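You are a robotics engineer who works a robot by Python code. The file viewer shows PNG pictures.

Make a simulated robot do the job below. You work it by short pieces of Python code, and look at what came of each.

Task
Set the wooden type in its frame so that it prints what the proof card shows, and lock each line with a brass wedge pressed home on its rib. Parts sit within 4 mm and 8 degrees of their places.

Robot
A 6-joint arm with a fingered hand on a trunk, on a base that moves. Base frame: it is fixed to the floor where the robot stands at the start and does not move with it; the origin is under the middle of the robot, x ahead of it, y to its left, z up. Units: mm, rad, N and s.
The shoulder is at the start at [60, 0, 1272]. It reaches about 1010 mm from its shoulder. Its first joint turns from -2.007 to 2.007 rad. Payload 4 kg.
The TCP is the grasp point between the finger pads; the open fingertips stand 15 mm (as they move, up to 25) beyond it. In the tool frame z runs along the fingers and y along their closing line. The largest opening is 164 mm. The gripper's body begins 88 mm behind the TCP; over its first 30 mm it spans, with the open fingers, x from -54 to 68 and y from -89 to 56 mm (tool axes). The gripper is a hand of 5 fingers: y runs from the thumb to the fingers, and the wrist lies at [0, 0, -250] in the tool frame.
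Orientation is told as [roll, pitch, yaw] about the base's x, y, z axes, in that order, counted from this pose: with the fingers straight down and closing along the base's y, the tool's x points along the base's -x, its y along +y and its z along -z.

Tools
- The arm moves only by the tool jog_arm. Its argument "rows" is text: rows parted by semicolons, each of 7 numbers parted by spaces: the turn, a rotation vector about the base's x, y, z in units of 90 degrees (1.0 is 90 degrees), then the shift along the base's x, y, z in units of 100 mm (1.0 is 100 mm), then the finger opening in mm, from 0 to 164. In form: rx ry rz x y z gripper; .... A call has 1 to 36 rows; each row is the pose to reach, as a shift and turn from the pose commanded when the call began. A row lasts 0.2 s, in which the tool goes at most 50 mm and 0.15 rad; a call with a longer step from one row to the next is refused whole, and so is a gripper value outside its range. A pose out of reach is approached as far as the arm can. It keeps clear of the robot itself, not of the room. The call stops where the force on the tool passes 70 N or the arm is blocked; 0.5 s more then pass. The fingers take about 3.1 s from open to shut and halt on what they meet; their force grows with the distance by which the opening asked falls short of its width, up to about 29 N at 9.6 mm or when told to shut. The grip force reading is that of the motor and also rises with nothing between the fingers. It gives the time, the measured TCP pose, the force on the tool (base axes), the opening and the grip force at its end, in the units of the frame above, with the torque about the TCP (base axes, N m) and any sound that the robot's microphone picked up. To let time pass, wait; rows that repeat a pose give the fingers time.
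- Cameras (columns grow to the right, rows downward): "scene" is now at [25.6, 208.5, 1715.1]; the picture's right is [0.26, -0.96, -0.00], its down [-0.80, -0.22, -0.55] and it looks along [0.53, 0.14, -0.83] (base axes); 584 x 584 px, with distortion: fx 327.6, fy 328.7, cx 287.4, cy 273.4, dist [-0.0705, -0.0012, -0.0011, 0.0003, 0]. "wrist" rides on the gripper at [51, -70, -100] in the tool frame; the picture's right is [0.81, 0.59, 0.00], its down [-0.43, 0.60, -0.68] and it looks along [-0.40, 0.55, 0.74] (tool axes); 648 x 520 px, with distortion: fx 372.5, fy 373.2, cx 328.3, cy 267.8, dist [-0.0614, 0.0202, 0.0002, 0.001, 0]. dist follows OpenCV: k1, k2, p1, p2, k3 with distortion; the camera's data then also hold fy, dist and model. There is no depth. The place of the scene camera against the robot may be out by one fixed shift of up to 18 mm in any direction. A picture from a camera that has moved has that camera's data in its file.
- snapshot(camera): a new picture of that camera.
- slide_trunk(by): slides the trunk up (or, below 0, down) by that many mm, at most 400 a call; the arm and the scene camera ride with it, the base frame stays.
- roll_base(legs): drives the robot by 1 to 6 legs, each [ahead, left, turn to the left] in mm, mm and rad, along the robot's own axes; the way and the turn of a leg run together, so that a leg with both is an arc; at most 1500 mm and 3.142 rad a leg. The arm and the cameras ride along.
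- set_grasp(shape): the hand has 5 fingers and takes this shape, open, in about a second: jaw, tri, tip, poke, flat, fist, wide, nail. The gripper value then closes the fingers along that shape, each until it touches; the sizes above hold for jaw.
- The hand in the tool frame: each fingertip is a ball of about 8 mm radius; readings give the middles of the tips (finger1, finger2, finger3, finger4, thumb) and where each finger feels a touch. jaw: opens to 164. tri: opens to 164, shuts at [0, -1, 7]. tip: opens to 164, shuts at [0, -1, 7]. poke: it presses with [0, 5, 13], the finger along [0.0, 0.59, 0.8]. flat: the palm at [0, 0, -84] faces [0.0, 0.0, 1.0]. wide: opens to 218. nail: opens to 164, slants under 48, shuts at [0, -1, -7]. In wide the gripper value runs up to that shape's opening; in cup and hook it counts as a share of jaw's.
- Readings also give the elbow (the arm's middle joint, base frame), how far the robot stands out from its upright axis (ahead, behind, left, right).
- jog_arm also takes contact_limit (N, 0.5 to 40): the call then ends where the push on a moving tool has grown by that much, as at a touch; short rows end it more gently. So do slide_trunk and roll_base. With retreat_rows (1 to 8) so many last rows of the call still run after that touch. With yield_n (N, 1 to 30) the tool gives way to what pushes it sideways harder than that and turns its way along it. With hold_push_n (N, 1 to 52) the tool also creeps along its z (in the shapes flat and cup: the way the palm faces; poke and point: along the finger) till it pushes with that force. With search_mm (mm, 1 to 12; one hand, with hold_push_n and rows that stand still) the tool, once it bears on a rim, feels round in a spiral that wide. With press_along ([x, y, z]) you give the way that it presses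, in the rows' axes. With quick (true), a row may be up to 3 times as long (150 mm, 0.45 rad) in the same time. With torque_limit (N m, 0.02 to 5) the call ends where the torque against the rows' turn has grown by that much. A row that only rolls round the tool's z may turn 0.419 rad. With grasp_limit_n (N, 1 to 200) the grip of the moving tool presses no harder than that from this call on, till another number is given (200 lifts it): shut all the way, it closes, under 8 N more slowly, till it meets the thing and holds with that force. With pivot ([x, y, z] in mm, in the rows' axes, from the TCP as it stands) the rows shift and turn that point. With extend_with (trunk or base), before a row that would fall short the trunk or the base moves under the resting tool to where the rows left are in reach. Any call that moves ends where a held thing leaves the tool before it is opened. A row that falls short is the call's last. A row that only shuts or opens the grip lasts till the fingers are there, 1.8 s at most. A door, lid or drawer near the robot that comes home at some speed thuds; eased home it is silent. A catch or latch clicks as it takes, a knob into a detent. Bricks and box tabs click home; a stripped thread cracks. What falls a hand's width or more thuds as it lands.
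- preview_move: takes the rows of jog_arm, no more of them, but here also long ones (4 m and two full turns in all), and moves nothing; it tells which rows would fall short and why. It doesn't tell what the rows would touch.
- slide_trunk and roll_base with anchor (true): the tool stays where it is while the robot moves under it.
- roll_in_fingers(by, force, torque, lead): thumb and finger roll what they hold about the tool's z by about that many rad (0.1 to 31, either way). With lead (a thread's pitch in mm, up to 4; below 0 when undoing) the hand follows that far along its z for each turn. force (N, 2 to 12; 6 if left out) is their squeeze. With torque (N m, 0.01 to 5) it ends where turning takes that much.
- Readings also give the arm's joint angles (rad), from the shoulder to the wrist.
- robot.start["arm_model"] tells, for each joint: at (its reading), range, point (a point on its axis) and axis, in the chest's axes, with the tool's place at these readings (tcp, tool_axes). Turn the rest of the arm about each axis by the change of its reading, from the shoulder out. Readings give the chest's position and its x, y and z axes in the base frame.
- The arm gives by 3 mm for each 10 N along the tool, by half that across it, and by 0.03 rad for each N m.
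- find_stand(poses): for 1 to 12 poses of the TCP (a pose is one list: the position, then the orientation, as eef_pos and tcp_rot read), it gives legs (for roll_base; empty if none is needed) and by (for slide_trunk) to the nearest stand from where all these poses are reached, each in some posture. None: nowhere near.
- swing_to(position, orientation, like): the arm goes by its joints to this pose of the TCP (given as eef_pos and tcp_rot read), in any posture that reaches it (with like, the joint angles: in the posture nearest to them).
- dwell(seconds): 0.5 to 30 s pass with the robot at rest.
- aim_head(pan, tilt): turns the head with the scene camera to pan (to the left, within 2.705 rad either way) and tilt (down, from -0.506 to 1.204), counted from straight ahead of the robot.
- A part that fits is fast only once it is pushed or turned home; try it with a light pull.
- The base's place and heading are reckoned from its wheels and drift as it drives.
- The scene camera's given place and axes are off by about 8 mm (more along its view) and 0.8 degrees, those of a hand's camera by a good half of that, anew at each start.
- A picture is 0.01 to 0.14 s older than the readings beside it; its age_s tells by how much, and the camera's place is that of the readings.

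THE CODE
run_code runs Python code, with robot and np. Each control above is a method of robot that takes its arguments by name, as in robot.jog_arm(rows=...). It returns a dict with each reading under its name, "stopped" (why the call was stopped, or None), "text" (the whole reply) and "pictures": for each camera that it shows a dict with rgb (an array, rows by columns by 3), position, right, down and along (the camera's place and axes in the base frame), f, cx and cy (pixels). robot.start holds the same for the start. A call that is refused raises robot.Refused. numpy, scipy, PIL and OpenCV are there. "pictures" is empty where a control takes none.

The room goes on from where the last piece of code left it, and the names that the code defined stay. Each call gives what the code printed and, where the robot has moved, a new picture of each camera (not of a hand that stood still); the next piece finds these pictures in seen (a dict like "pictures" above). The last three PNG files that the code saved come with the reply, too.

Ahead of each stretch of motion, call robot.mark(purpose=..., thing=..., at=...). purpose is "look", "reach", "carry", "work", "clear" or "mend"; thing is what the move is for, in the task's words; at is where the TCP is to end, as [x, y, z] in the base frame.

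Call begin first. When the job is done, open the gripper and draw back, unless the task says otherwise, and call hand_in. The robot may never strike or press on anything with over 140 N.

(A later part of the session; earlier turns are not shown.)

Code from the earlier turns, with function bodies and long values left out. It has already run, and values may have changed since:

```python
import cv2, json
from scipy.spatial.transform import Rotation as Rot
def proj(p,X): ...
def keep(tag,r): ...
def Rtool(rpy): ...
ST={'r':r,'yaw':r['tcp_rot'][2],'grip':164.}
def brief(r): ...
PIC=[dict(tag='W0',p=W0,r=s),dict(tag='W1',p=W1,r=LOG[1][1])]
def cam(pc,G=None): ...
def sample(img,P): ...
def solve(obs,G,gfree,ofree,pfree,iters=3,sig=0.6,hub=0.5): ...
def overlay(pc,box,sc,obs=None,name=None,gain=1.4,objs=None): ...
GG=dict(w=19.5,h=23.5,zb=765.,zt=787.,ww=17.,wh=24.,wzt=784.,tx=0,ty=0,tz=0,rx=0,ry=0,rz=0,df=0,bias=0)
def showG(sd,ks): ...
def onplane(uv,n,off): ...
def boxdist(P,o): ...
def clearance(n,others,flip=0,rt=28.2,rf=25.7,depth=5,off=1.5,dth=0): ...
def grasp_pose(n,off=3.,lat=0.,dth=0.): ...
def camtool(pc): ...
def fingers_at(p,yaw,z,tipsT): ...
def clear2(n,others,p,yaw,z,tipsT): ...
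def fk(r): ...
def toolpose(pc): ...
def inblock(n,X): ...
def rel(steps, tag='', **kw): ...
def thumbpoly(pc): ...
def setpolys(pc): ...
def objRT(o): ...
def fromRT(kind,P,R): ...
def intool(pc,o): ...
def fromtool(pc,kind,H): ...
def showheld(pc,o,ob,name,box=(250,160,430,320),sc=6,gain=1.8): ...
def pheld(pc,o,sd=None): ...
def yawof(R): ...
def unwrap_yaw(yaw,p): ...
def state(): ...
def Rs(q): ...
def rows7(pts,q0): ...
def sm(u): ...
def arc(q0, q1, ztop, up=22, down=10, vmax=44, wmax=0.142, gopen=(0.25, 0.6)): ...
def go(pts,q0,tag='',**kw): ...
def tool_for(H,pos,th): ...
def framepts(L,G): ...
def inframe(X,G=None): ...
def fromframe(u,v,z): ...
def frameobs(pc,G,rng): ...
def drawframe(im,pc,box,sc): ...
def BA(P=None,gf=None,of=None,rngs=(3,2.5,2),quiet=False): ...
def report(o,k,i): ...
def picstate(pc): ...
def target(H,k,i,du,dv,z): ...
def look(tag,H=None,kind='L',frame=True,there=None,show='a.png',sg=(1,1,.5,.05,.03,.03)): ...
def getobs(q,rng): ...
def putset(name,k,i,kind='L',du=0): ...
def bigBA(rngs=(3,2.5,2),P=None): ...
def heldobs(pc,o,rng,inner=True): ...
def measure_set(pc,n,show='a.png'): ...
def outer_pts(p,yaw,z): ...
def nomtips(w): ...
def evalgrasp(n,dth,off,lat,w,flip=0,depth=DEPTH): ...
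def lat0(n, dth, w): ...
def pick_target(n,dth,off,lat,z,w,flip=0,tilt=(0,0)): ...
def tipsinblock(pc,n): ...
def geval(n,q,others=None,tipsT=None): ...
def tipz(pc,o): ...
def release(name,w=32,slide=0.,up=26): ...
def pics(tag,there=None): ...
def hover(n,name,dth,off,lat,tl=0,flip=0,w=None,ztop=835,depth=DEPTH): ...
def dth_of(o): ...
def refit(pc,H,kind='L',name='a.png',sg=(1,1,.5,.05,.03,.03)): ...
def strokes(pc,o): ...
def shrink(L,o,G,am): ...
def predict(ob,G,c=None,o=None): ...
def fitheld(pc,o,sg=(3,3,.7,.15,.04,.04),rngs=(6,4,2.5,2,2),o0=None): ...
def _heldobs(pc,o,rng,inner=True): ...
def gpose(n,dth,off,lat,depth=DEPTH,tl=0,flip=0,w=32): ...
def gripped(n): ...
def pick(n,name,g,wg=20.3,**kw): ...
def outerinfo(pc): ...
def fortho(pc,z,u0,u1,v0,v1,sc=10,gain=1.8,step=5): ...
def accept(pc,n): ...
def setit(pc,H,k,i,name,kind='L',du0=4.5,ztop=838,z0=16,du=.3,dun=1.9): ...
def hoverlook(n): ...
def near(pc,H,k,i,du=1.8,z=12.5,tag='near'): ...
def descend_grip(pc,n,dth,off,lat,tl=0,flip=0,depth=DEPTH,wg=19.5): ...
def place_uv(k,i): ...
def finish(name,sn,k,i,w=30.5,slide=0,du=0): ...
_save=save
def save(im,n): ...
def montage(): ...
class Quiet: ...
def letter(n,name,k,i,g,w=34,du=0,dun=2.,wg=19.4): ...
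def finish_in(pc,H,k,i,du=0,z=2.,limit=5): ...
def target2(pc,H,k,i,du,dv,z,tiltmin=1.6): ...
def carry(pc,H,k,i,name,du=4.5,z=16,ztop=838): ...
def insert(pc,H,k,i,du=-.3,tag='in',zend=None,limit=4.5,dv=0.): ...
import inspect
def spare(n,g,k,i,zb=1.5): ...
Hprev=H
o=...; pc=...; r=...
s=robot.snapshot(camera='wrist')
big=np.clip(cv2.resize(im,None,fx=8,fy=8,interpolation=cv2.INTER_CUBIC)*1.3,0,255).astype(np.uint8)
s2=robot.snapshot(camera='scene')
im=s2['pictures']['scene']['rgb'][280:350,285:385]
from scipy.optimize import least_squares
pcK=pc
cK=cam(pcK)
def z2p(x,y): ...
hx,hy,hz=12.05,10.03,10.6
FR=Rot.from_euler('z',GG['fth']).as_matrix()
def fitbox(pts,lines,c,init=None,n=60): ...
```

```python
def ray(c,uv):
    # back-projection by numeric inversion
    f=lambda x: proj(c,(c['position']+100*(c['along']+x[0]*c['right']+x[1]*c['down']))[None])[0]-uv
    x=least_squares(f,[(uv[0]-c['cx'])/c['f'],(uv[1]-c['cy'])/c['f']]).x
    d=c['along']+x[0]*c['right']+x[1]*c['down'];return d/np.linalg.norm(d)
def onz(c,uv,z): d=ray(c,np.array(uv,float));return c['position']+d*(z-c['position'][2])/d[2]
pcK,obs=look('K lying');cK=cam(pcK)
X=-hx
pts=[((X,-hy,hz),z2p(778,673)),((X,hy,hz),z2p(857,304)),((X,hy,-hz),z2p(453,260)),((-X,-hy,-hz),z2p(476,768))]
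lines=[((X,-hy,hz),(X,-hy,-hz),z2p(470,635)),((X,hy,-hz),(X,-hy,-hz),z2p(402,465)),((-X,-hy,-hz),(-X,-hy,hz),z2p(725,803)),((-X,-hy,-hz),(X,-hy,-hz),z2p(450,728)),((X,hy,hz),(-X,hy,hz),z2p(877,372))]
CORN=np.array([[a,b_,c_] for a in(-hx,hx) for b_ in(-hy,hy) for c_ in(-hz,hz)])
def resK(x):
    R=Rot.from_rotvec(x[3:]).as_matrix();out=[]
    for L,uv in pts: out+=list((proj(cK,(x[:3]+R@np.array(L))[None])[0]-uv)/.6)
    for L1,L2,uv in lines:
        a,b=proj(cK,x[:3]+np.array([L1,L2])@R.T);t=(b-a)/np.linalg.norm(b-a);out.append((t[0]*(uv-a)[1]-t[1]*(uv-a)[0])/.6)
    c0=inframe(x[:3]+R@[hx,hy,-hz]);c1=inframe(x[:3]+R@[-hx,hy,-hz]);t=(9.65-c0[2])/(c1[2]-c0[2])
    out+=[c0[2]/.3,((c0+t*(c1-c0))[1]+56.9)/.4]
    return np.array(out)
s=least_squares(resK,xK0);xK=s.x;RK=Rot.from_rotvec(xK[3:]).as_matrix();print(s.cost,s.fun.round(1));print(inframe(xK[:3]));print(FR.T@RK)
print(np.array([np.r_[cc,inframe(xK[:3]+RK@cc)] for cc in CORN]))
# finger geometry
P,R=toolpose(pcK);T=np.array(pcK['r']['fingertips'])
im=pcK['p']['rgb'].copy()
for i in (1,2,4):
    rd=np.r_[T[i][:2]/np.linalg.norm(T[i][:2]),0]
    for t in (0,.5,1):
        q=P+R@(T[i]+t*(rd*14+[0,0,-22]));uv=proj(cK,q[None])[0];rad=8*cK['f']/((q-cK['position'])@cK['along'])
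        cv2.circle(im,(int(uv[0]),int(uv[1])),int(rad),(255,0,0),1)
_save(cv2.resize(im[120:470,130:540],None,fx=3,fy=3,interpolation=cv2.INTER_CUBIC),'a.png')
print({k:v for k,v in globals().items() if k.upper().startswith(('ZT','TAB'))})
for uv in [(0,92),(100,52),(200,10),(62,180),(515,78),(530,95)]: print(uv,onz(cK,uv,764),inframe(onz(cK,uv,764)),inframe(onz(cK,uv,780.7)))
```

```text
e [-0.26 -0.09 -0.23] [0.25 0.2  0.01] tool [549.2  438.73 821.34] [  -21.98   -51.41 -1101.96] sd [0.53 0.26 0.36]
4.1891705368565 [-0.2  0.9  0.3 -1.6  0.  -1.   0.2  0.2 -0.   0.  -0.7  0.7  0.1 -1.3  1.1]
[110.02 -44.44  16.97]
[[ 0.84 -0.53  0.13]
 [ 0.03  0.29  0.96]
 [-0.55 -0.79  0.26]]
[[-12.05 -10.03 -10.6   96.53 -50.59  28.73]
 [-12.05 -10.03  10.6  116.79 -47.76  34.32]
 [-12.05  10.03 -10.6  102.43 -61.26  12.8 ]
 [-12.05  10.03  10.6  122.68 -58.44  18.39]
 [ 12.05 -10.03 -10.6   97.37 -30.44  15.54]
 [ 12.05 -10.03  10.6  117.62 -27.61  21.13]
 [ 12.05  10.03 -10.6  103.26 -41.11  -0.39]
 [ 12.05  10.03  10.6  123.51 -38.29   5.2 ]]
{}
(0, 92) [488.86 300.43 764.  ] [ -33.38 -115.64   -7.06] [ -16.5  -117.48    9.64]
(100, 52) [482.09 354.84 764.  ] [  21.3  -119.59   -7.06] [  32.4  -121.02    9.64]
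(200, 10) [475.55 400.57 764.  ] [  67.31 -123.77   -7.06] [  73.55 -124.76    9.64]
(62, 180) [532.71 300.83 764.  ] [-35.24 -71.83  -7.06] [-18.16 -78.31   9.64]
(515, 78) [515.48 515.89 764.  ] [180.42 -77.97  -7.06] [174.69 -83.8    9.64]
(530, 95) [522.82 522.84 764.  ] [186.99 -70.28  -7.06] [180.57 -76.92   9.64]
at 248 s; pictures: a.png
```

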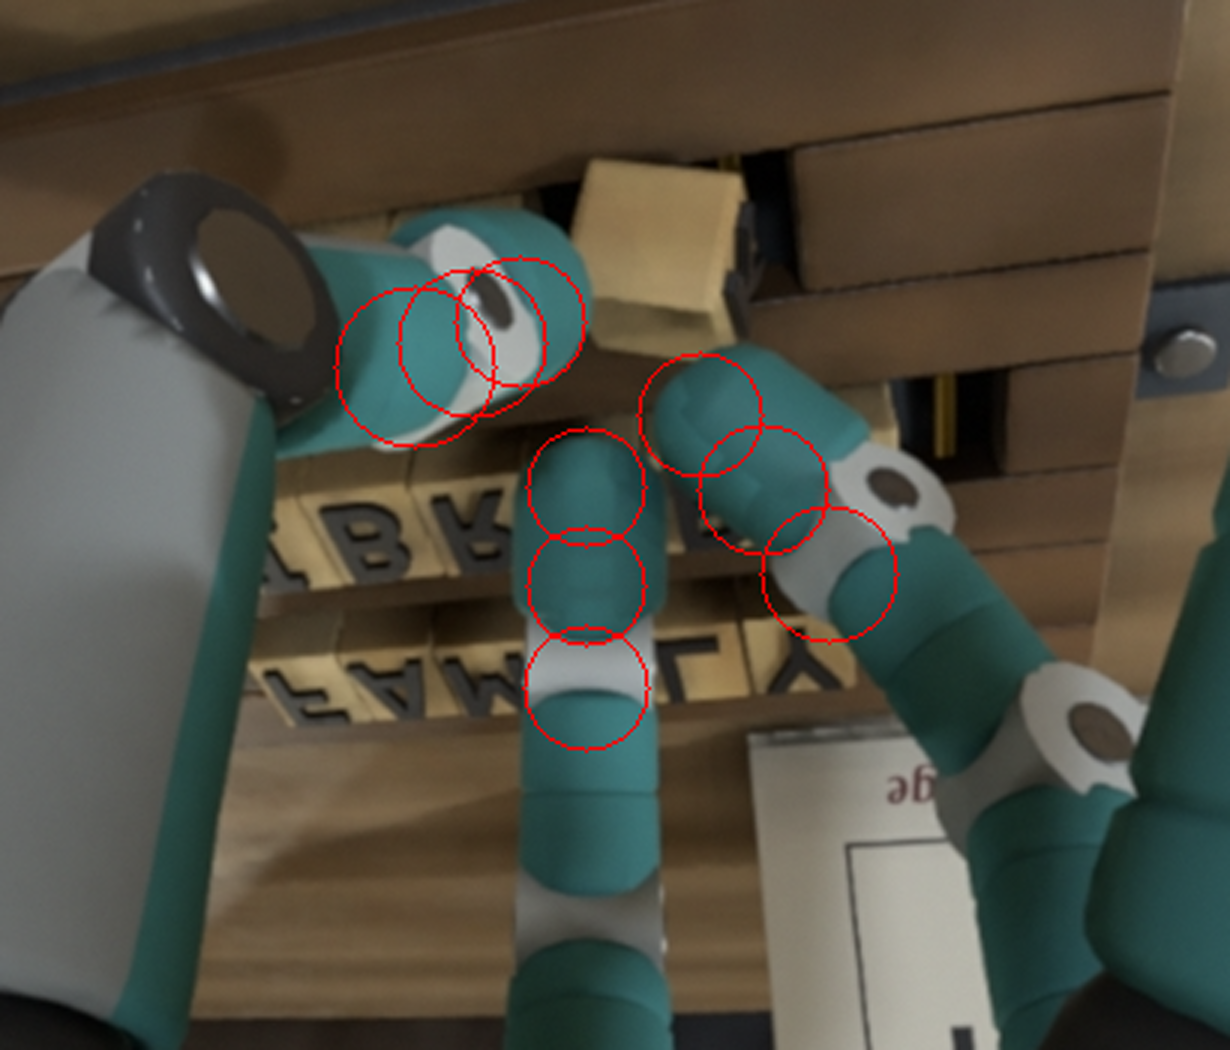

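```python
def tool_ray(uv):
    d=ray(cK,np.array(uv,float));return R.T@(cK['position']-P),R.T@d
for nm,ang,uvs in (('f2',54,[(427.7,282.7),(496.7,364.3)]),('thumb',-90,[(292.5,219.5),(213,208)])):
    rd=np.array([np.cos(np.radians(ang)),np.sin(np.radians(ang)),0]);nn=np.array([-rd[1],rd[0],0])
    for uv in uvs:
        o_,d_=tool_ray(uv);sg=np.sign(o_@nn)
        for off in (7,9,11):
            t=(sg*off-o_@nn)/(d_@nn);X_=o_+t*d_;print(nm,uv,off,'radius %.1f z %.1f'%(X_@rd,X_[2]))
for w in (20,30,40,45): print(w,np.round(nomtips(w),1).tolist())
for p_ in PIC[-60:]:
    r_=p_['r']
    if r_['gripper_force']<1: print(p_.get('tag'),r_['width'],r_['fingertips'])
```

```text
f2 (427.7, 282.7) 7 radius 35.4 z -9.5
f2 (427.7, 282.7) 9 radius 33.7 z -12.0
f2 (427.7, 282.7) 11 radius 32.1 z -14.4
f2 (496.7, 364.3) 7 radius 52.5 z -39.3
f2 (496.7, 364.3) 9 radius 50.5 z -40.9
f2 (496.7, 364.3) 11 radius 48.4 z -42.6
thumb (292.5, 219.5) 7 radius 25.6 z -13.2
thumb (292.5, 219.5) 9 radius 27.6 z -17.2
thumb (292.5, 219.5) 11 radius 29.5 z -21.2
thumb (213, 208) 7 radius 49.2 z -36.3
thumb (213, 208) 9 radius 50.1 z -39.2
thumb (213, 208) 11 radius 51.0 z -42.2
20 [[108.0, -35.0, -6.5], [10.3, 14.2, 6.0], [-10.3, 14.2, 6.0], [-108.0, -35.0, -6.5], [0.0, -17.5, 6.0]]
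30 [[108.0, -35.0, -6.5], [13.2, 18.2, 6.0], [-13.2, 18.2, 6.0], [-108.0, -35.0, -6.5], [0.0, -22.5, 6.0]]
40 [[108.0, -35.0, -6.5], [16.2, 22.2, 6.0], [-16.2, 22.2, 6.0], [-108.0, -35.0, -6.5], [0.0, -27.5, 6.0]]
45 [[108.0, -35.0, -6.5], [17.6, 24.3, 6.0], [-17.6, 24.3, 6.0], [-108.0, -35.0, -6.5], [0.0, -30.0, 6.0]]
sB up 30.2 [[111.8, -36.4, -10.2], [14.8, 18.9, 6.5], [-13.0, 18.5, 5.6], [-108.8, -35.3, -6.5], [-0.6, -23.6, 7.0]]
R1 hover 33.2 [[113.0, -36.0, -11.2], [13.4, 19.9, 6.0], [-14.2, 19.9, 7.0], [-113.3, -36.3, -10.5], [-0.6, -25.1, 7.3]]
sR up 30.4 [[110.4, -35.7, -9.4], [13.5, 19.3, 6.2], [-12.6, 17.5, 7.4], [-110.9, -35.8, -9.4], [0.6, -22.7, 5.7]]
A1 hover 30.4 [[111.8, -37.3, -10.2], [13.5, 19.3, 6.2], [-12.6, 17.5, 7.4], [-113.2, -36.7, -10.6], [0.6, -22.7, 5.7]]
sA2 up 30.4 [[111.0, -36.6, -9.1], [13.8, 19.3, 6.4], [-12.6, 18.4, 5.6], [-108.0, -34.9, -5.7], [-0.1, -23.4, 5.5]]
R2 hover 34.9 [[111.8, -36.5, -10.7], [14.9, 19.9, 6.9], [-14.8, 20.7, 6.0], [-112.8, -37.5, -10.7], [-0.6, -25.5, 6.0]]
sR2 up 30.7 [[109.1, -35.1, -6.3], [12.6, 18.7, 6.1], [-13.0, 18.8, 6.3], [-107.9, -35.2, -6.7], [0.6, -22.8, 6.3]]
Y1 hover 31.3 [[113.6, -36.8, -11.0], [12.6, 18.7, 6.1], [-13.0, 18.8, 6.3], [-112.6, -36.8, -11.0], [0.6, -22.8, 6.3]]
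sY2 up 29.2 [[112.8, -36.7, -10.9], [12.5, 17.5, 6.3], [-12.7, 18.6, 6.5], [-110.5, -36.0, -8.2], [-0.5, -22.8, 6.5]]
B1 hover 33.3 [[112.6, -36.9, -10.9], [14.0, 20.6, 6.0], [-15.2, 20.6, 5.7], [-111.9, -35.7, -10.2], [-0.3, -25.8, 6.7]]
sB2 up 30.1 [[110.7, -36.0, -9.9], [12.7, 19.2, 5.9], [-14.0, 19.4, 7.1], [-112.3, -36.0, -9.9], [0.2, -23.0, 7.0]]
O1 hover 32.2 [[111.9, -35.8, -11.4], [14.1, 19.5, 6.9], [-14.8, 19.0, 7.5], [-110.8, -36.7, -9.4], [-0.4, -24.1, 6.6]]
sO1 up 29.4 [[111.7, -36.0, -9.9], [12.8, 17.9, 6.8], [-13.0, 19.7, 6.2], [-110.4, -34.8, -7.7], [0.5, -23.0, 7.0]]
O2 hover 33.4 [[113.2, -37.5, -10.7], [14.5, 19.3, 7.1], [-14.1, 20.7, 6.0], [-109.1, -35.1, -8.3], [0.0, -24.9, 7.1]]
sO2 up 30.9 [[107.8, -35.1, -7.4], [13.6, 17.9, 6.4], [-13.8, 19.1, 6.4], [-107.0, -35.7, -5.8], [-0.6, -23.2, 5.5]]
K hover 33.2 [[112.0, -35.7, -10.4], [14.5, 19.9, 5.9], [-14.5, 20.2, 6.1], [-112.6, -37.0, -10.3], [-0.1, -24.2, 6.0]]
sK up 29.9 [[88.9, -28.9, 5.3], [11.4, 17.3, 4.5], [-13.3, 17.6, 4.8], [-89.7, -29.0, 5.1], [0.1, -19.1, 5.6]]
K stuck 29.9 [[88.9, -28.9, 5.3], [11.4, 17.3, 4.5], [-13.3, 17.6, 4.8], [-89.7, -29.0, 5.1], [0.1, -19.1, 5.6]]
K regrip 22.6 [[112.2, -36.1, -9.2], [8.8, 12.3, 3.6], [-10.3, 14.1, 3.7], [-111.7, -36.1, -9.4], [-0.6, -12.0, 3.9]]
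K lying 22.6 [[112.2, -36.1, -9.2], [8.8, 12.3, 3.6], [-10.3, 14.1, 3.7], [-111.7, -36.1, -9.4], [-0.6, -12.0, 3.9]]
at 248 s; pictures: none, as the robot has not moved
```

```python
import itertools,time
cKf=inframe(xK[:3])[[1,0,2]];RKf=FR.T@RK   # (v,u,z) coordinates: right-handed
def dbox(X,c,R_,h):
    L=(X-c)@R_;Q=np.clip(L,-h,h);D=L-Q;d=np.linalg.norm(D,axis=-1);return d,c+Q@R_.T
hK=np.array([hx,hy,hz]);I3=np.eye(3)
def dK(X,c=None,R_=None):
    c=cKf if c is None else c;R_=RKf if R_ is None else R_
    d1,p1=dbox(X,c,R_,hK);d2,p2=dbox(X,c+R_[:,2]*(hz+.8),R_,np.array([9.3,7,.8]));m=d2<d1
    return np.where(m,d2,d1),np.where(m[...,None],p2,p1)
ENV=[(np.array([0,70.3,10.6]),np.array([12.1,70.3,10.6])),(np.array([0,70.3,11.3]),np.array([9.5,68,11.4])),(np.array([-44.7,60.8,10.6]),np.array([12.1,30.2,10.6])),(np.array([-44.7,60.8,11.3]),np.array([9.5,28,11.4]))]
def denv(X):
    d=X[...,2]-9.65
    for c_,h_ in ENV: d=np.minimum(d,dbox(X,c_,I3,h_)[0])
    return d
ANG=np.radians([54,126,-90]);RD=np.c_[np.cos(ANG),np.sin(ANG),np.zeros(3)]
def fingers(Rt,C,r):   # C: centre of the tips' plane
    out=[]
    for j in range(3):
        lean=np.array([[0,0],[4,4.3],[8,8.5],[12,12.8],[16,17],[24,31]]) if j<2 else np.array([[0,0],[3.7,4.7],[7.5,9.5],[11,14],[15,19],[27,31]])
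        out.append(RD[j]*(r+lean[:,:1])-np.array([0,0,1.])*lean[:,1:])
    return C+np.array(out)@Rt.T
rs=np.arange(36,12,-.25)
def evalg(yaw,tv,tu,C):
    Rt=Rot.from_rotvec(np.radians([tv,tu,0])).as_matrix()@Rtool([0,0,np.radians(yaw)])
    Xs=C+(rs[:,None,None]*RD[None])@Rt.T;d,p=dK(Xs);hit=d<8
    if hit[0].any(): return None
    idx=np.where(hit.any(0),hit.argmax(0),len(rs)-1);rc=rs[idx]
    best=None
    for a in (0,1):
        if abs(rc[a]-rc[2])>1.5 or rc[1-a]>min(rc[a],rc[2])+.5 or rc[a]<13: continue
        pa,pb=p[idx[a],a],p[idx[2],2];na=(pa-Xs[idx[a],a]);nb=(pb-Xs[idx[2],2]);L=(pb-pa);L/=np.linalg.norm(L)
        dev=max(np.degrees(np.arccos(na@L/np.linalg.norm(na))),np.degrees(np.arccos(-nb@L/np.linalg.norm(nb))))
        if dev>45: continue
        ro=max(rc)+1.2;cl=min(denv(fingers(Rt,C,ro)).min(),denv(fingers(Rt,C,min(rc[a],rc[2]))).min())-8
        sp=C+np.array([[89,-29,0],[-89,-29,0],[100,-32,-6],[-100,-32,-6]])@Rt.T
        ins=(np.abs(sp[:,0])<85)&(sp[:,1]>-28)&(sp[:,1]<188);cs=np.where(ins,denv(sp),sp[:,2]+7).min()-8
        best=(dev,cl,cs,a,rc,pa,pb)
    return best
t0=time.time();RES=[];rng=np.random.default_rng(0)
while time.time()-t0<40:
    yaw=rng.uniform(-180,180);tv,tu=rng.uniform(-14,14),rng.uniform(-20,20);C=cKf+rng.uniform([-10,-10,0],[10,12,16])
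    b=evalg(yaw,tv,tu,C)
    if b and b[1]>-1.5 and b[2]>-2: RES.append((b[0]+8*max(0,.7-b[1])+4*max(0,1-b[2]),yaw,tv,tu,C,b))
RES.sort(key=lambda r:r[0]);print(len(RES))
for r_ in RES[:25]:
    b=r_[5];print('%.0f yaw %.0f tv %.0f tu %.0f'%r_[:4],r_[4],'dev %.0f cl %.1f cs %.1f f%d'%(b[0],b[1],b[2],b[3]+2),b[4],(b[5]-cKf)@RKf,(b[6]-cKf)@RKf)
```

```text
1060
20 yaw 154 tv -14 tu -0 [-37.29 104.59  26.94] dev 20 cl 0.9 cs 10.6 f3 [12.25 23.75 24.75] [-12.05  -7.49 -10.6 ] [ 9.3 -7.  12.2]
21 yaw 7 tv -2 tu 6 [-54.07 109.92  31.34] dev 21 cl 1.1 cs 4.1 f3 [12.25 20.25 20.75] [-6.16 -4.98 12.2 ] [-12.05 -10.03 -10.6 ]
22 yaw -144 tv -12 tu -9 [-44.41 113.47  25.5 ] dev 15 cl -0.1 cs 16.4 f3 [16.25 23.75 22.25] [ -8.43 -10.03 -10.6 ] [-9.3  7.  12.2]
22 yaw -30 tv -4 tu -1 [-43.41 108.18  30.17] dev 22 cl 0.7 cs 9.0 f2 [20.   18.   21.25] [-6.63 -3.43 12.2 ] [-12.05 -10.03 -10.6 ]
22 yaw -32 tv -5 tu -14 [-40.65 106.78  32.7 ] dev 22 cl 0.7 cs 7.4 f2 [20.25 12.25 20.75] [-4.76 -7.   12.2 ] [-12.05 -10.03 -10.6 ]
23 yaw -3 tv -5 tu -9 [-53.3  111.27  29.65] dev 23 cl 0.8 cs 17.2 f3 [15.25 20.   21.25] [-3.6 -7.  12.2] [-12.05 -10.03 -10.6 ]
23 yaw 148 tv -7 tu -4 [-54.33 110.33  29.43] dev 23 cl 1.5 cs 15.1 f2 [20.75 12.25 20.75] [-12.05 -10.03 -10.6 ] [-4.53 -4.01 12.2 ]
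23 yaw 152 tv -7 tu -7 [-53.5  109.77  29.02] dev 23 cl 1.2 cs 12.1 f2 [20.75 12.25 20.75] [-12.05 -10.03 -10.6 ] [-4.69 -3.81 12.2 ]
23 yaw -28 tv -8 tu -6 [-41.45 107.77  30.64] dev 23 cl 1.5 cs 18.3 f2 [20.75 13.25 20.75] [-5.07 -3.16 12.2 ] [-12.05 -10.03 -10.6 ]
23 yaw 150 tv -1 tu -6 [-54.15 108.91  31.12] dev 23 cl 0.9 cs 22.4 f2 [19.75 12.25 20.75] [-12.05 -10.03 -10.6 ] [-7.07 -7.   12.2 ]
24 yaw -167 tv -7 tu -3 [-43.97 108.75  30.58] dev 24 cl 1.7 cs 11.3 f3 [12.25 20.75 20.5 ] [-12.05 -10.03 -10.6 ] [-8.8  -1.19 12.2 ]
24 yaw -164 tv -8 tu -16 [-42.25 109.25  31.34] dev 24 cl 1.3 cs 4.8 f3 [12.25 21.25 20.5 ] [-12.05 -10.03 -10.6 ] [-7.31 -1.19 12.2 ]
24 yaw 2 tv -7 tu -0 [-53.93 111.22  29.49] dev 24 cl 1.5 cs 15.2 f3 [12.25 20.25 21.5 ] [-3.62 -4.09 12.2 ] [-12.05 -10.03 -10.6 ]
24 yaw -20 tv -12 tu 7 [-47.58 112.32  23.72] dev 11 cl -1.0 cs 8.0 f3 [20.25 25.5  24.  ] [ 9.3  -5.58 12.2 ] [-12.05  -9.97 -10.6 ]
25 yaw 126 tv -9 tu 13 [-47.32 113.7   26.29] dev 22 cl 0.7 cs 0.3 f2 [25.   13.5  24.25] [-12.05 -10.03 -10.6 ] [ 9.3 -5.7 12.2]
25 yaw 178 tv 0 tu 4 [-41.43 105.59  30.66] dev 24 cl 0.6 cs 6.5 f3 [12.25 20.   21.  ] [-12.05 -10.03 -10.6 ] [-3.99 -7.   12.2 ]
25 yaw 149 tv -7 tu 1 [-53.34 110.29  30.39] dev 25 cl 2.0 cs 13.5 f2 [20.75 12.25 20.5 ] [-12.05 -10.03 -10.6 ] [-4.07 -4.68 12.2 ]
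25 yaw -1 tv -9 tu -18 [-44.28 113.45  26.69] dev 16 cl -0.4 cs 2.1 f2 [22.25 16.25 23.75] [-9.3  7.  12.2] [ -8.52 -10.03 -10.6 ]
26 yaw -2 tv -2 tu -5 [-53.94 109.94  30.58] dev 25 cl 0.7 cs 20.5 f3 [12.25 21.   19.75] [-4.3 -7.  12.2] [-12.05 -10.03 -10.6 ]
26 yaw -40 tv -7 tu -8 [-41.27 105.77  31.57] dev 26 cl 0.9 cs 13.9 f2 [21.25 12.25 20.25] [-2.05 -7.   12.2 ] [-12.05 -10.03 -10.6 ]
26 yaw -16 tv -7 tu -1 [-42.59 109.29  30.08] dev 26 cl 1.7 cs 19.6 f2 [21.  20.  20.5] [-9.3  -0.15 12.2 ] [-12.05 -10.03 -10.6 ]
26 yaw 139 tv -4 tu -1 [-52.72 111.61  29.77] dev 26 cl 0.6 cs 16.0 f2 [21.5  12.25 20.5 ] [-12.05 -10.03 -10.6 ] [-1.67 -7.   12.2 ]
26 yaw 175 tv -4 tu -1 [-40.96 105.85  30.52] dev 26 cl 0.8 cs 13.0 f3 [12.25 20.75 21.25] [-12.05 -10.03 -10.6 ] [-1.63 -7.   12.2 ]
27 yaw 150 tv -6 tu 1 [-51.95 110.38  29.22] dev 26 cl 0.6 cs 12.6 f2 [21.5  12.25 20.25] [-12.05 -10.03 -10.6 ] [-2.83 -4.52 12.2 ]
27 yaw -5 tv -2 tu -18 [-52.06 109.32  31.46] dev 27 cl 0.8 cs 2.9 f3 [17.25 18.75 19.5 ] [ -5.77 -10.03  10.6 ] [-12.05 -10.03 -10.6 ]
at 248 s; pictures: none, as the robot has not moved
```

```python
sc=robot.snapshot(camera='scene')['pictures']['scene']
def scam(p): return p
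try:
    for uv in [(205,325),(241,226),(523,378),(384,336),(398,285),(480,368),(300,347),(400,363)]:
        print(uv,onz(sc,uv,764))
except Exception as e: print('err',e)
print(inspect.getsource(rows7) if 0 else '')
def Rstd(dth,tl=0,pt=0,th=None):
    th=GG['fth'] if th is None else th
    v=np.array([np.cos(th),np.sin(th),0]);u=np.array([-v[1],v[0],0])
    return Rot.from_rotvec(v*np.radians(tl)+u*np.radians(pt)).as_matrix()@Rtool([0,0,th+np.radians(dth)-np.pi/2])
Rnow=toolpose(pcK)[1];Pnow=toolpose(pcK)[0]
for P1 in ([535,262,783],[492,640,783]):
  for th_ in (50,58):
    R1=Rstd(21,-th_,0,np.radians(7.5-90));print(P1,th_,'tool z',R1[:,2],'f4',P1+R1@[-89,-29,5],'rot',yawof(R1))
    rv=Rot.from_matrix(R1@Rnow.T).as_rotvec()/(np.pi/2);d=(np.array(P1)-Pnow)/100
    rows='0 0 0 0 0 0.6 22;'+';'.join('%.4f %.4f %.4f %.3f %.3f %.3f 22'%(*(rv*t),d[0]*t,d[1]*t,.8) for t in (.25,.5,.75,1))+';%.4f %.4f %.4f %.3f %.3f %.3f 22'%(*rv,*d)
    print(robot.preview_move(rows=rows)['text'])
```

```text
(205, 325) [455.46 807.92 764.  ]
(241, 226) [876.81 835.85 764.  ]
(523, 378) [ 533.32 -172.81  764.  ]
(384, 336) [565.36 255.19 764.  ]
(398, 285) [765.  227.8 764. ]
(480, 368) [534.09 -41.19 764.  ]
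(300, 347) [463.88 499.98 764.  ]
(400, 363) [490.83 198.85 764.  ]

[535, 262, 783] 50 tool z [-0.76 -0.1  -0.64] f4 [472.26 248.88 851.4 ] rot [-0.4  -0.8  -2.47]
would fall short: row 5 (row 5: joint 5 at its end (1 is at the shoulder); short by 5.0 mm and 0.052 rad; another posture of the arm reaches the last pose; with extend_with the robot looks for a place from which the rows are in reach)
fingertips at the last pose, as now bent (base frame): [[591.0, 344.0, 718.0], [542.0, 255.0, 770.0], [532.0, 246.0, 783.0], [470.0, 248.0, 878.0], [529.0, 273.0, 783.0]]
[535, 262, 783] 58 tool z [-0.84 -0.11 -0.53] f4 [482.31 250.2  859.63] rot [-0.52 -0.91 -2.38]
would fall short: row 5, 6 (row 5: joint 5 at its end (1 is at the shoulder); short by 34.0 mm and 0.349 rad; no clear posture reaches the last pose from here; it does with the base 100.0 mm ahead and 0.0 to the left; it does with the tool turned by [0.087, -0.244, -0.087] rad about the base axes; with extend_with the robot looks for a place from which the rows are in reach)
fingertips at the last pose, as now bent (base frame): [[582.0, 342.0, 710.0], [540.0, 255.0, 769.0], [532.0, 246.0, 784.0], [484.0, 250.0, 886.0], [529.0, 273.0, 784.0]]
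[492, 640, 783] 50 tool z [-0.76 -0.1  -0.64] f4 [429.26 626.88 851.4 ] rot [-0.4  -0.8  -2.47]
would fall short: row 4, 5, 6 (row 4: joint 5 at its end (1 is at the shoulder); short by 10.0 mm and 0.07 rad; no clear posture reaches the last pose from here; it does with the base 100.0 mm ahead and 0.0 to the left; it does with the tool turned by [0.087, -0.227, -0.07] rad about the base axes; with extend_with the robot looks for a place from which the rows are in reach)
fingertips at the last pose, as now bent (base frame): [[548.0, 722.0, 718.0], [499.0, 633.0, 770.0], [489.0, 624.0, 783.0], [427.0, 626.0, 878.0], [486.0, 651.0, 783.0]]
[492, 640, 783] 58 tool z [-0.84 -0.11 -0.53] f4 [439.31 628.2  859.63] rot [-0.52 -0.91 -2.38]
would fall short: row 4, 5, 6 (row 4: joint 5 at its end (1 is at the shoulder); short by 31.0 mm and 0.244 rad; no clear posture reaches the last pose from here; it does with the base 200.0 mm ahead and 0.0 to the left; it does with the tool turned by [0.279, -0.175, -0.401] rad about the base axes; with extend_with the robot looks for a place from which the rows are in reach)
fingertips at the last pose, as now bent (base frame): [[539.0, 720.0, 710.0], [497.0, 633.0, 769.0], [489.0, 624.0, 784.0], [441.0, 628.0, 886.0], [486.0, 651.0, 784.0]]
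at 248 s; pictures: scene, wrist
```

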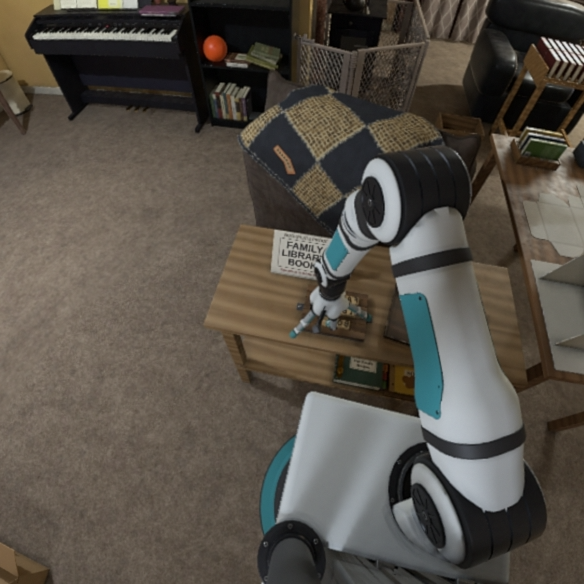

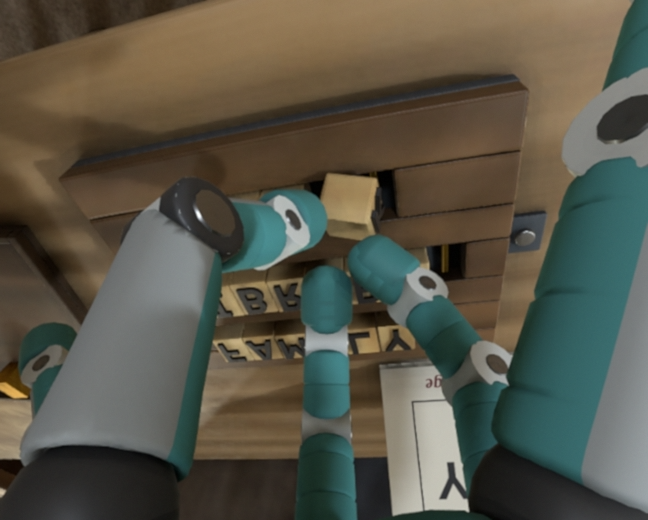

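```python
for P1 in ([530,268,783],[492,660,783]):
  for th_ in (50,58):
    R1=Rstd(21,th_,0,np.radians(7.5-90));print(P1,th_,'tool z',R1[:,2],'f4',P1+R1@[-89,-29,5],'rot',yawof(R1))
    rv=Rot.from_matrix(R1@Rnow.T).as_rotvec()/(np.pi/2);d=(np.array(P1)-Pnow)/100
    rows='0 0 0 0 0 0.6 22;'+';'.join('%.4f %.4f %.4f %.3f %.3f %.3f 22'%(*(rv*t),d[0]*t,d[1]*t,.8) for t in (.25,.5,.75,1))+';%.4f %.4f %.4f %.3f %.3f %.3f 22'%(*rv,*d)
    print(robot.preview_move(rows=rows)['text'])
im=sc['rgb'][200:440,180:560];_save(cv2.resize(im,None,fx=3.5,fy=3.5,interpolation=cv2.INTER_CUBIC),'a.png')
print(len(PIC),[p_.get('tag') for p_ in PIC[:12]])
```

```text
[530, 268, 783] 50 tool z [ 0.76  0.1  -0.64] f4 [474.85 255.88 708.18] rot [ 0.4   0.8  -2.47]
would fall short: row 3, 4, 5, 6 (row 3: the arm can't take that pose from this posture; short by 41.0 mm and 0.419 rad; another posture of the arm reaches the last pose; with extend_with the robot looks for a place from which the rows are in reach)
fingertips at the last pose, as now bent (base frame): [[573.0, 348.0, 857.0], [543.0, 262.0, 789.0], [533.0, 253.0, 776.0], [450.0, 252.0, 699.0], [530.0, 280.0, 776.0]]
[530, 268, 783] 58 tool z [ 0.84  0.11 -0.53] f4 [485.72 257.31 701.07] rot [ 0.52  0.91 -2.38]
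would fall short: row 2, 3, 4, 5, 6 (row 2: the arm can't take that pose from this posture; short by 4.0 mm and 0.035 rad; no clear posture reaches the last pose from here; it does with the base 0.0 mm ahead and 100.0 to the left; it does with the tool turned by [0.122, 0.105, 0.209] rad about the base axes; with extend_with the robot looks for a place from which the rows are in reach)
fingertips at the last pose, as now bent (base frame): [[562.0, 347.0, 864.0], [542.0, 262.0, 791.0], [534.0, 253.0, 776.0], [462.0, 254.0, 689.0], [531.0, 280.0, 777.0]]
[492, 660, 783] 50 tool z [ 0.76  0.1  -0.64] f4 [436.85 647.88 708.18] rot [ 0.4   0.8  -2.47]
would fall short: row 3, 4, 5, 6 (row 3: the arm can't take that pose from this posture; short by 42.0 mm and 0.332 rad; another posture of the arm reaches the last pose; with extend_with the robot looks for a place from which the rows are in reach)
fingertips at the last pose, as now bent (base frame): [[535.0, 740.0, 857.0], [505.0, 654.0, 789.0], [495.0, 645.0, 776.0], [412.0, 644.0, 699.0], [492.0, 672.0, 776.0]]
[492, 660, 783] 58 tool z [ 0.84  0.11 -0.53] f4 [447.72 649.31 701.07] rot [ 0.52  0.91 -2.38]
every row is in reach
fingertips at the last pose, as now bent (base frame): [[524.0, 739.0, 864.0], [504.0, 654.0, 791.0], [496.0, 645.0, 776.0], [424.0, 646.0, 689.0], [493.0, 672.0, 777.0]]
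116 ['W0', 'W1', 'W2', 'F hover', 'F low', 'F grip', 'F over', 'F near', 'F in', 'F up', 'A2 hover', 'A2 grip']
at 248 s; pictures: scene, wrist, a.png
```

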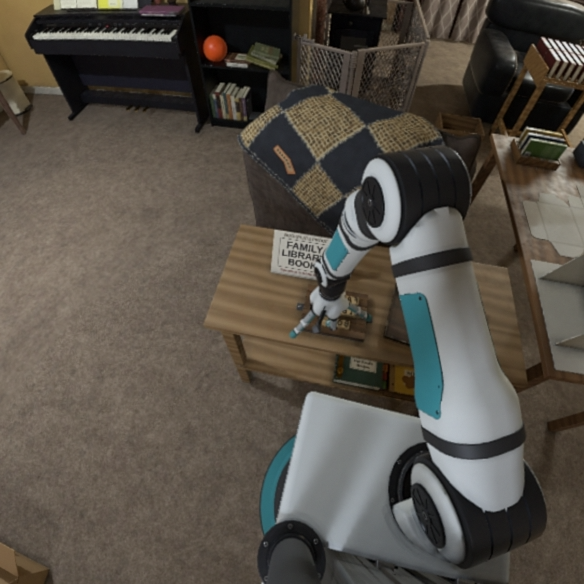

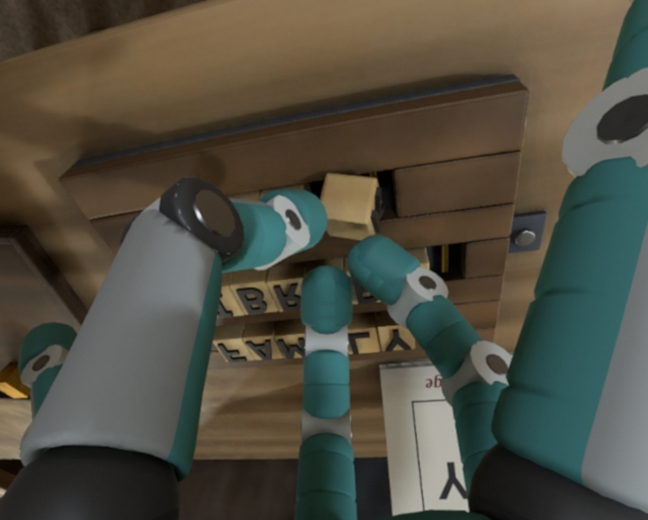

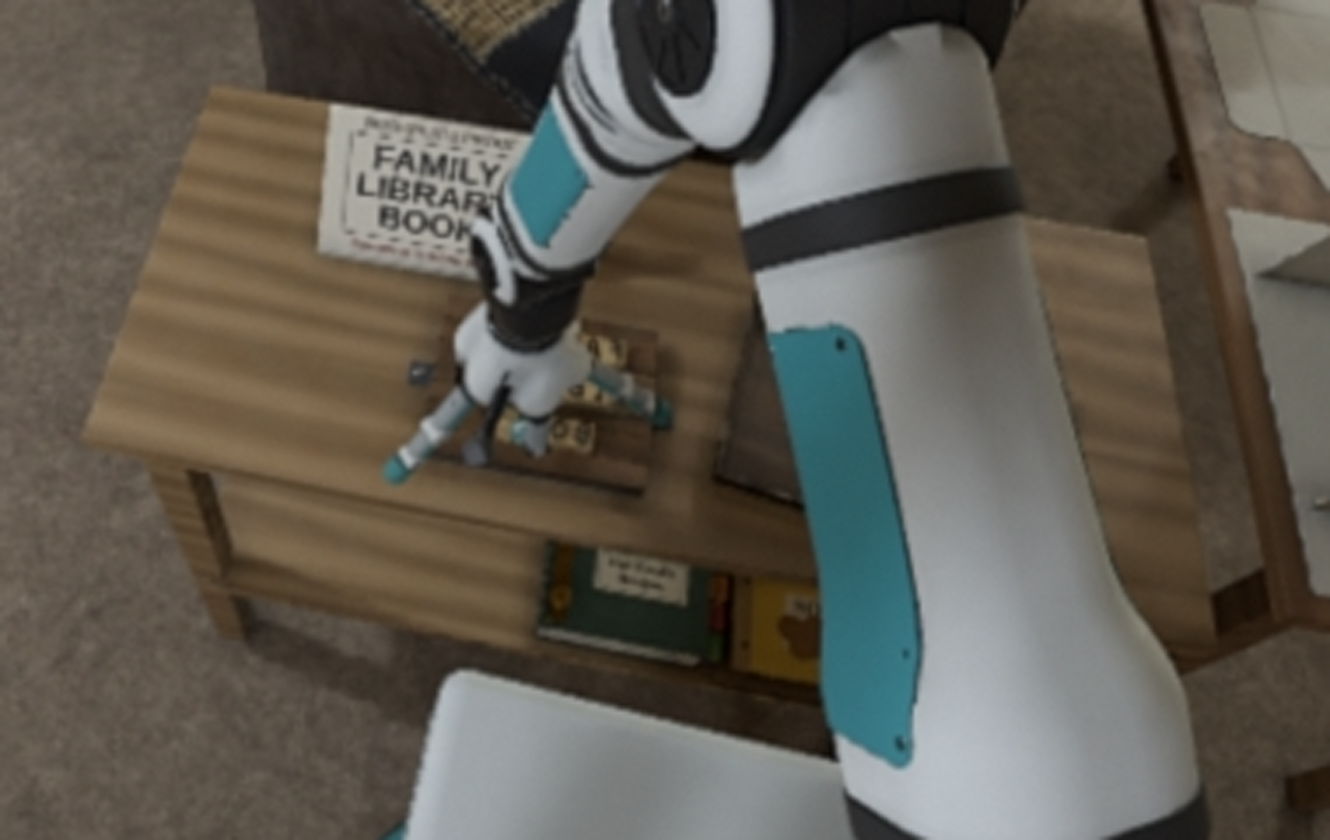

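```python
def qfor(X,Rt,T,w):
    P_=fromframe(*X)-Rt@np.array(T,float);e=yawof(Rt);return np.r_[P_,e[0],e[1],unwrap_yaw(e[2],P_),w]
def tipsf(pc,idx=(1,2,4,0,3)):
    P_,R_=toolpose(pc);T=np.array(pc['r']['fingertips']);return np.array([inframe(P_+R_@T[i]) for i in idx])
Rp=Rstd(20,-2);q0=picstate(pcK);w=46
qh=qfor((104,-23.1,32.5),Rp,nomtips(w)[2],w);print(q0,qh)
print([inframe(qh[:3]+Rp@t) for t in np.array(nomtips(w))])
robot.mark(purpose='mend',thing='type K',at=[round(x) for x in qfor((104,-28,18.3),Rp,nomtips(w)[2],w)[:3]])
a=q0+(qh-q0)*.5;a[2]=q0[2];a[6]=w;b=qh.copy();b[2]=q0[2]-2;c=qh.copy();c[2]+=5
with Quiet():
    r=go([a,b,c,qh],q0,'K roll hover',contact_limit=4)
    pc,obs=look('K roll hover')
print(pc['e'],tipsf(pc))
def drawbox(pc,x,box=(250,120,450,320),k=5,name='a.png'):
    c=cam(pc);R_=Rot.from_rotvec(x[3:]).as_matrix();im=pc['p']['rgb'][box[1]:box[3],box[0]:box[2]]
    im=np.clip(cv2.resize(im,None,fx=k,fy=k,interpolation=cv2.INTER_CUBIC)*1.3,0,255).astype(np.uint8)
    uv=(proj(c,x[:3]+CORN@R_.T)-box[:2]+.5)*k
    for i in range(8):
        for j in range(i):
            if (CORN[i]!=CORN[j]).sum()==1: cv2.line(im,tuple(uv[i].astype(int)),tuple(uv[j].astype(int)),(255,0,0) if CORN[i][2]>0 and CORN[j][2]>0 else (0,120,255),1)
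    _save(im,name)
drawbox(pc,xK)
```

```text
[549.2  438.73 821.34  -0.02  -0.05  -1.1   20.3 ] [544.48 449.49 809.26  -0.01  -0.03  -1.17  46.  ]
[array([ 202.31, -122.25,   41.57]), array([137.68, -35.37,  31.32]), array([104. , -23.1,  32.5]), array([ -0.54, -48.37,  48.66]), array([101.98, -81.08,  32.57])]
t 249.0 pos [545.4, 450.5, 809.1] rot [-0.014, -0.038, -1.169] F [0.4, -0.4, -0.3] w 45.7 gf 0.0 stop None
[-0.73  0.49  0.18 -0.   -0.    0.  ] [[ 138.61  -34.04   29.91]
 [ 105.01  -21.34   32.7 ]
 [ 102.39  -80.17   31.25]
 [ 206.63 -123.39   43.36]
 [  -4.96  -46.07   53.59]]
at 249 s; pictures: scene, wrist, a.png
```

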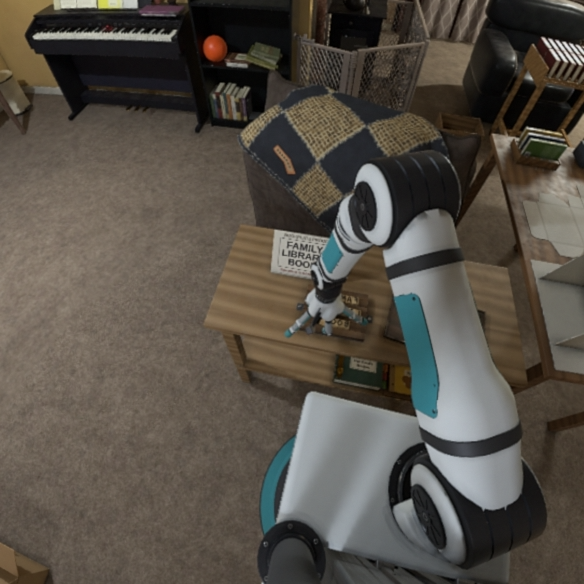

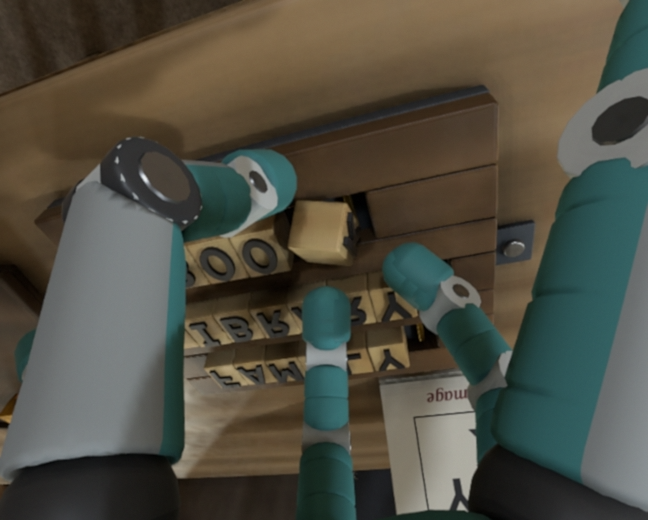

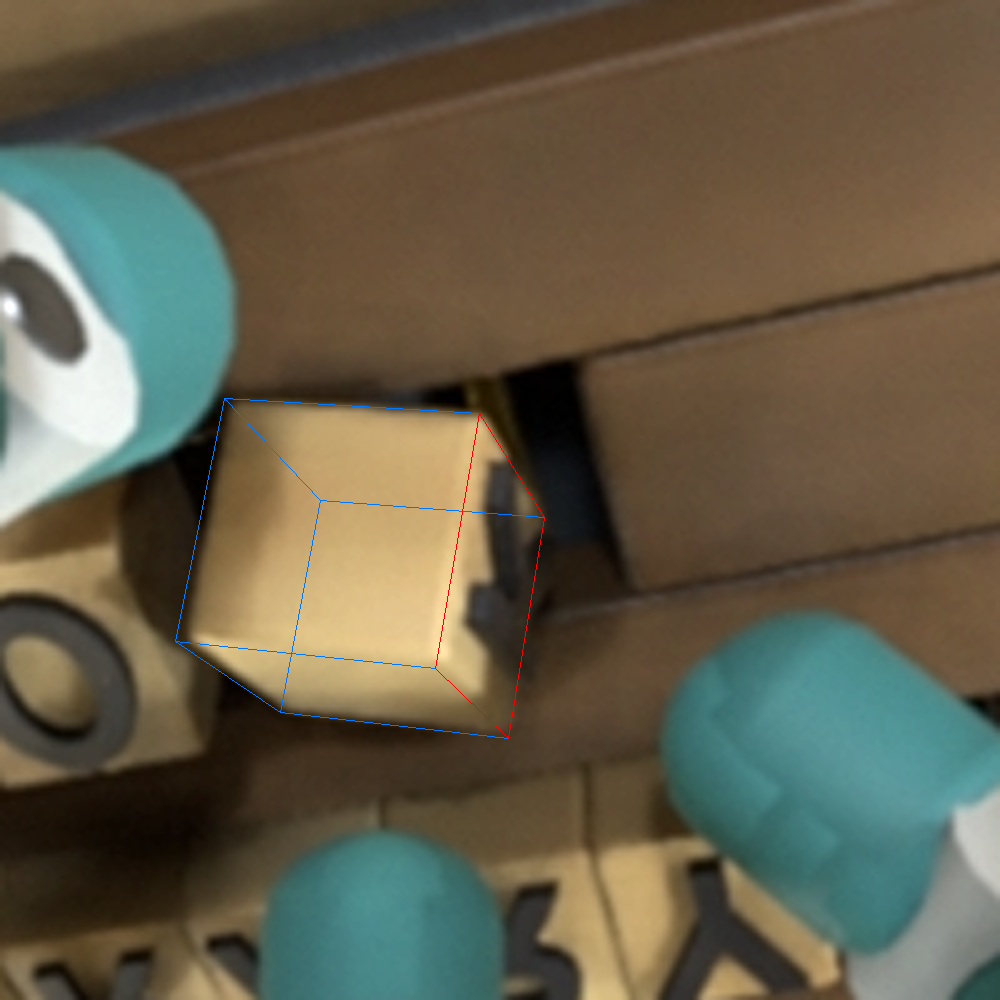

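```python
T3=(np.array(nomtips(46)[2])+np.array(pc['r']['fingertips'][2]))/2;print(T3)
Rp=Rstd(20,1.5,.8);q0=picstate(pc)
path=[(104,-22.9,27),(104,-23.1,22.9),(103.6,-25,20.4),(103.3,-26.8,18.7),(103.3,-28.7,18.6)]
pts=[qfor(X_,Rp,T3,46) for X_ in path]
with Quiet():
    r=go(pts,q0,'K roll',contact_limit=5)
    pc,obs=look('K rolled')
print(r['text']);print(tipsf(pc))
drawbox(pc,xK,box=(230,130,450,330))
```

```text
[-17.92  24.74   5.85]
t 250.4 pos [537.9, 447.8, 795.2] rot [-0.007, 0.03, -1.178] F [0.9, -1.0, 0.3] w 46.0 gf 0.0 stop None
    touch: [-, -, [-16.7, 23.8, 15.1], -, -]
t: 250.4
eef_pos: [537.9, 447.8, 795.2]
tcp_rot: [-0.007, 0.03, -1.178]
force: [0.9, -1.0, 0.3]
wrist_torque: [-0.01, 0.01, 0.0]
width: 46.0
gripper_force: 0.0
shape: tip
fingertips: [[112.2, -36.1, -9.2], [18.1, 24.5, 7.1], [-17.9, 24.8, 5.7], [-111.3, -37.3, -11.1], [0.0, -31.3, 7.2]]
touch: [-, -, [-16.7, 23.8, 15.1], -, -]
joint angles: [-0.475, 1.0, 0.0, 1.901, 0.126, 0.246, -0.044]
elbow: [421.7, 376.6, 1431.2]
joints allow a turn about the tool's z of: [2.967, -2.967]
trunk travel left (down, up): [-800.0, 190.0]
robot x, y, heading: [76.4, 231.8, 0.002]
stands out: [532.0, 340.0, 321.0, 321.0]
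chest position: [79.7, 235.8, 1272.7]
chest axes: [[1.0, -0.003, -0.0015], [0.003, 1.0, -0.0019], [0.0015, 0.0018, 1.0]]
head pan, tilt: [0.265, 0.984]
[[ 136.91  -41.85   17.48]
 [ 103.1   -29.41   17.8 ]
 [ 101.04  -88.27   17.22]
 [ 204.57 -130.36   37.02]
 [  -6.18  -56.09   32.2 ]]
at 250 s; pictures: scene, wrist, a.png
```

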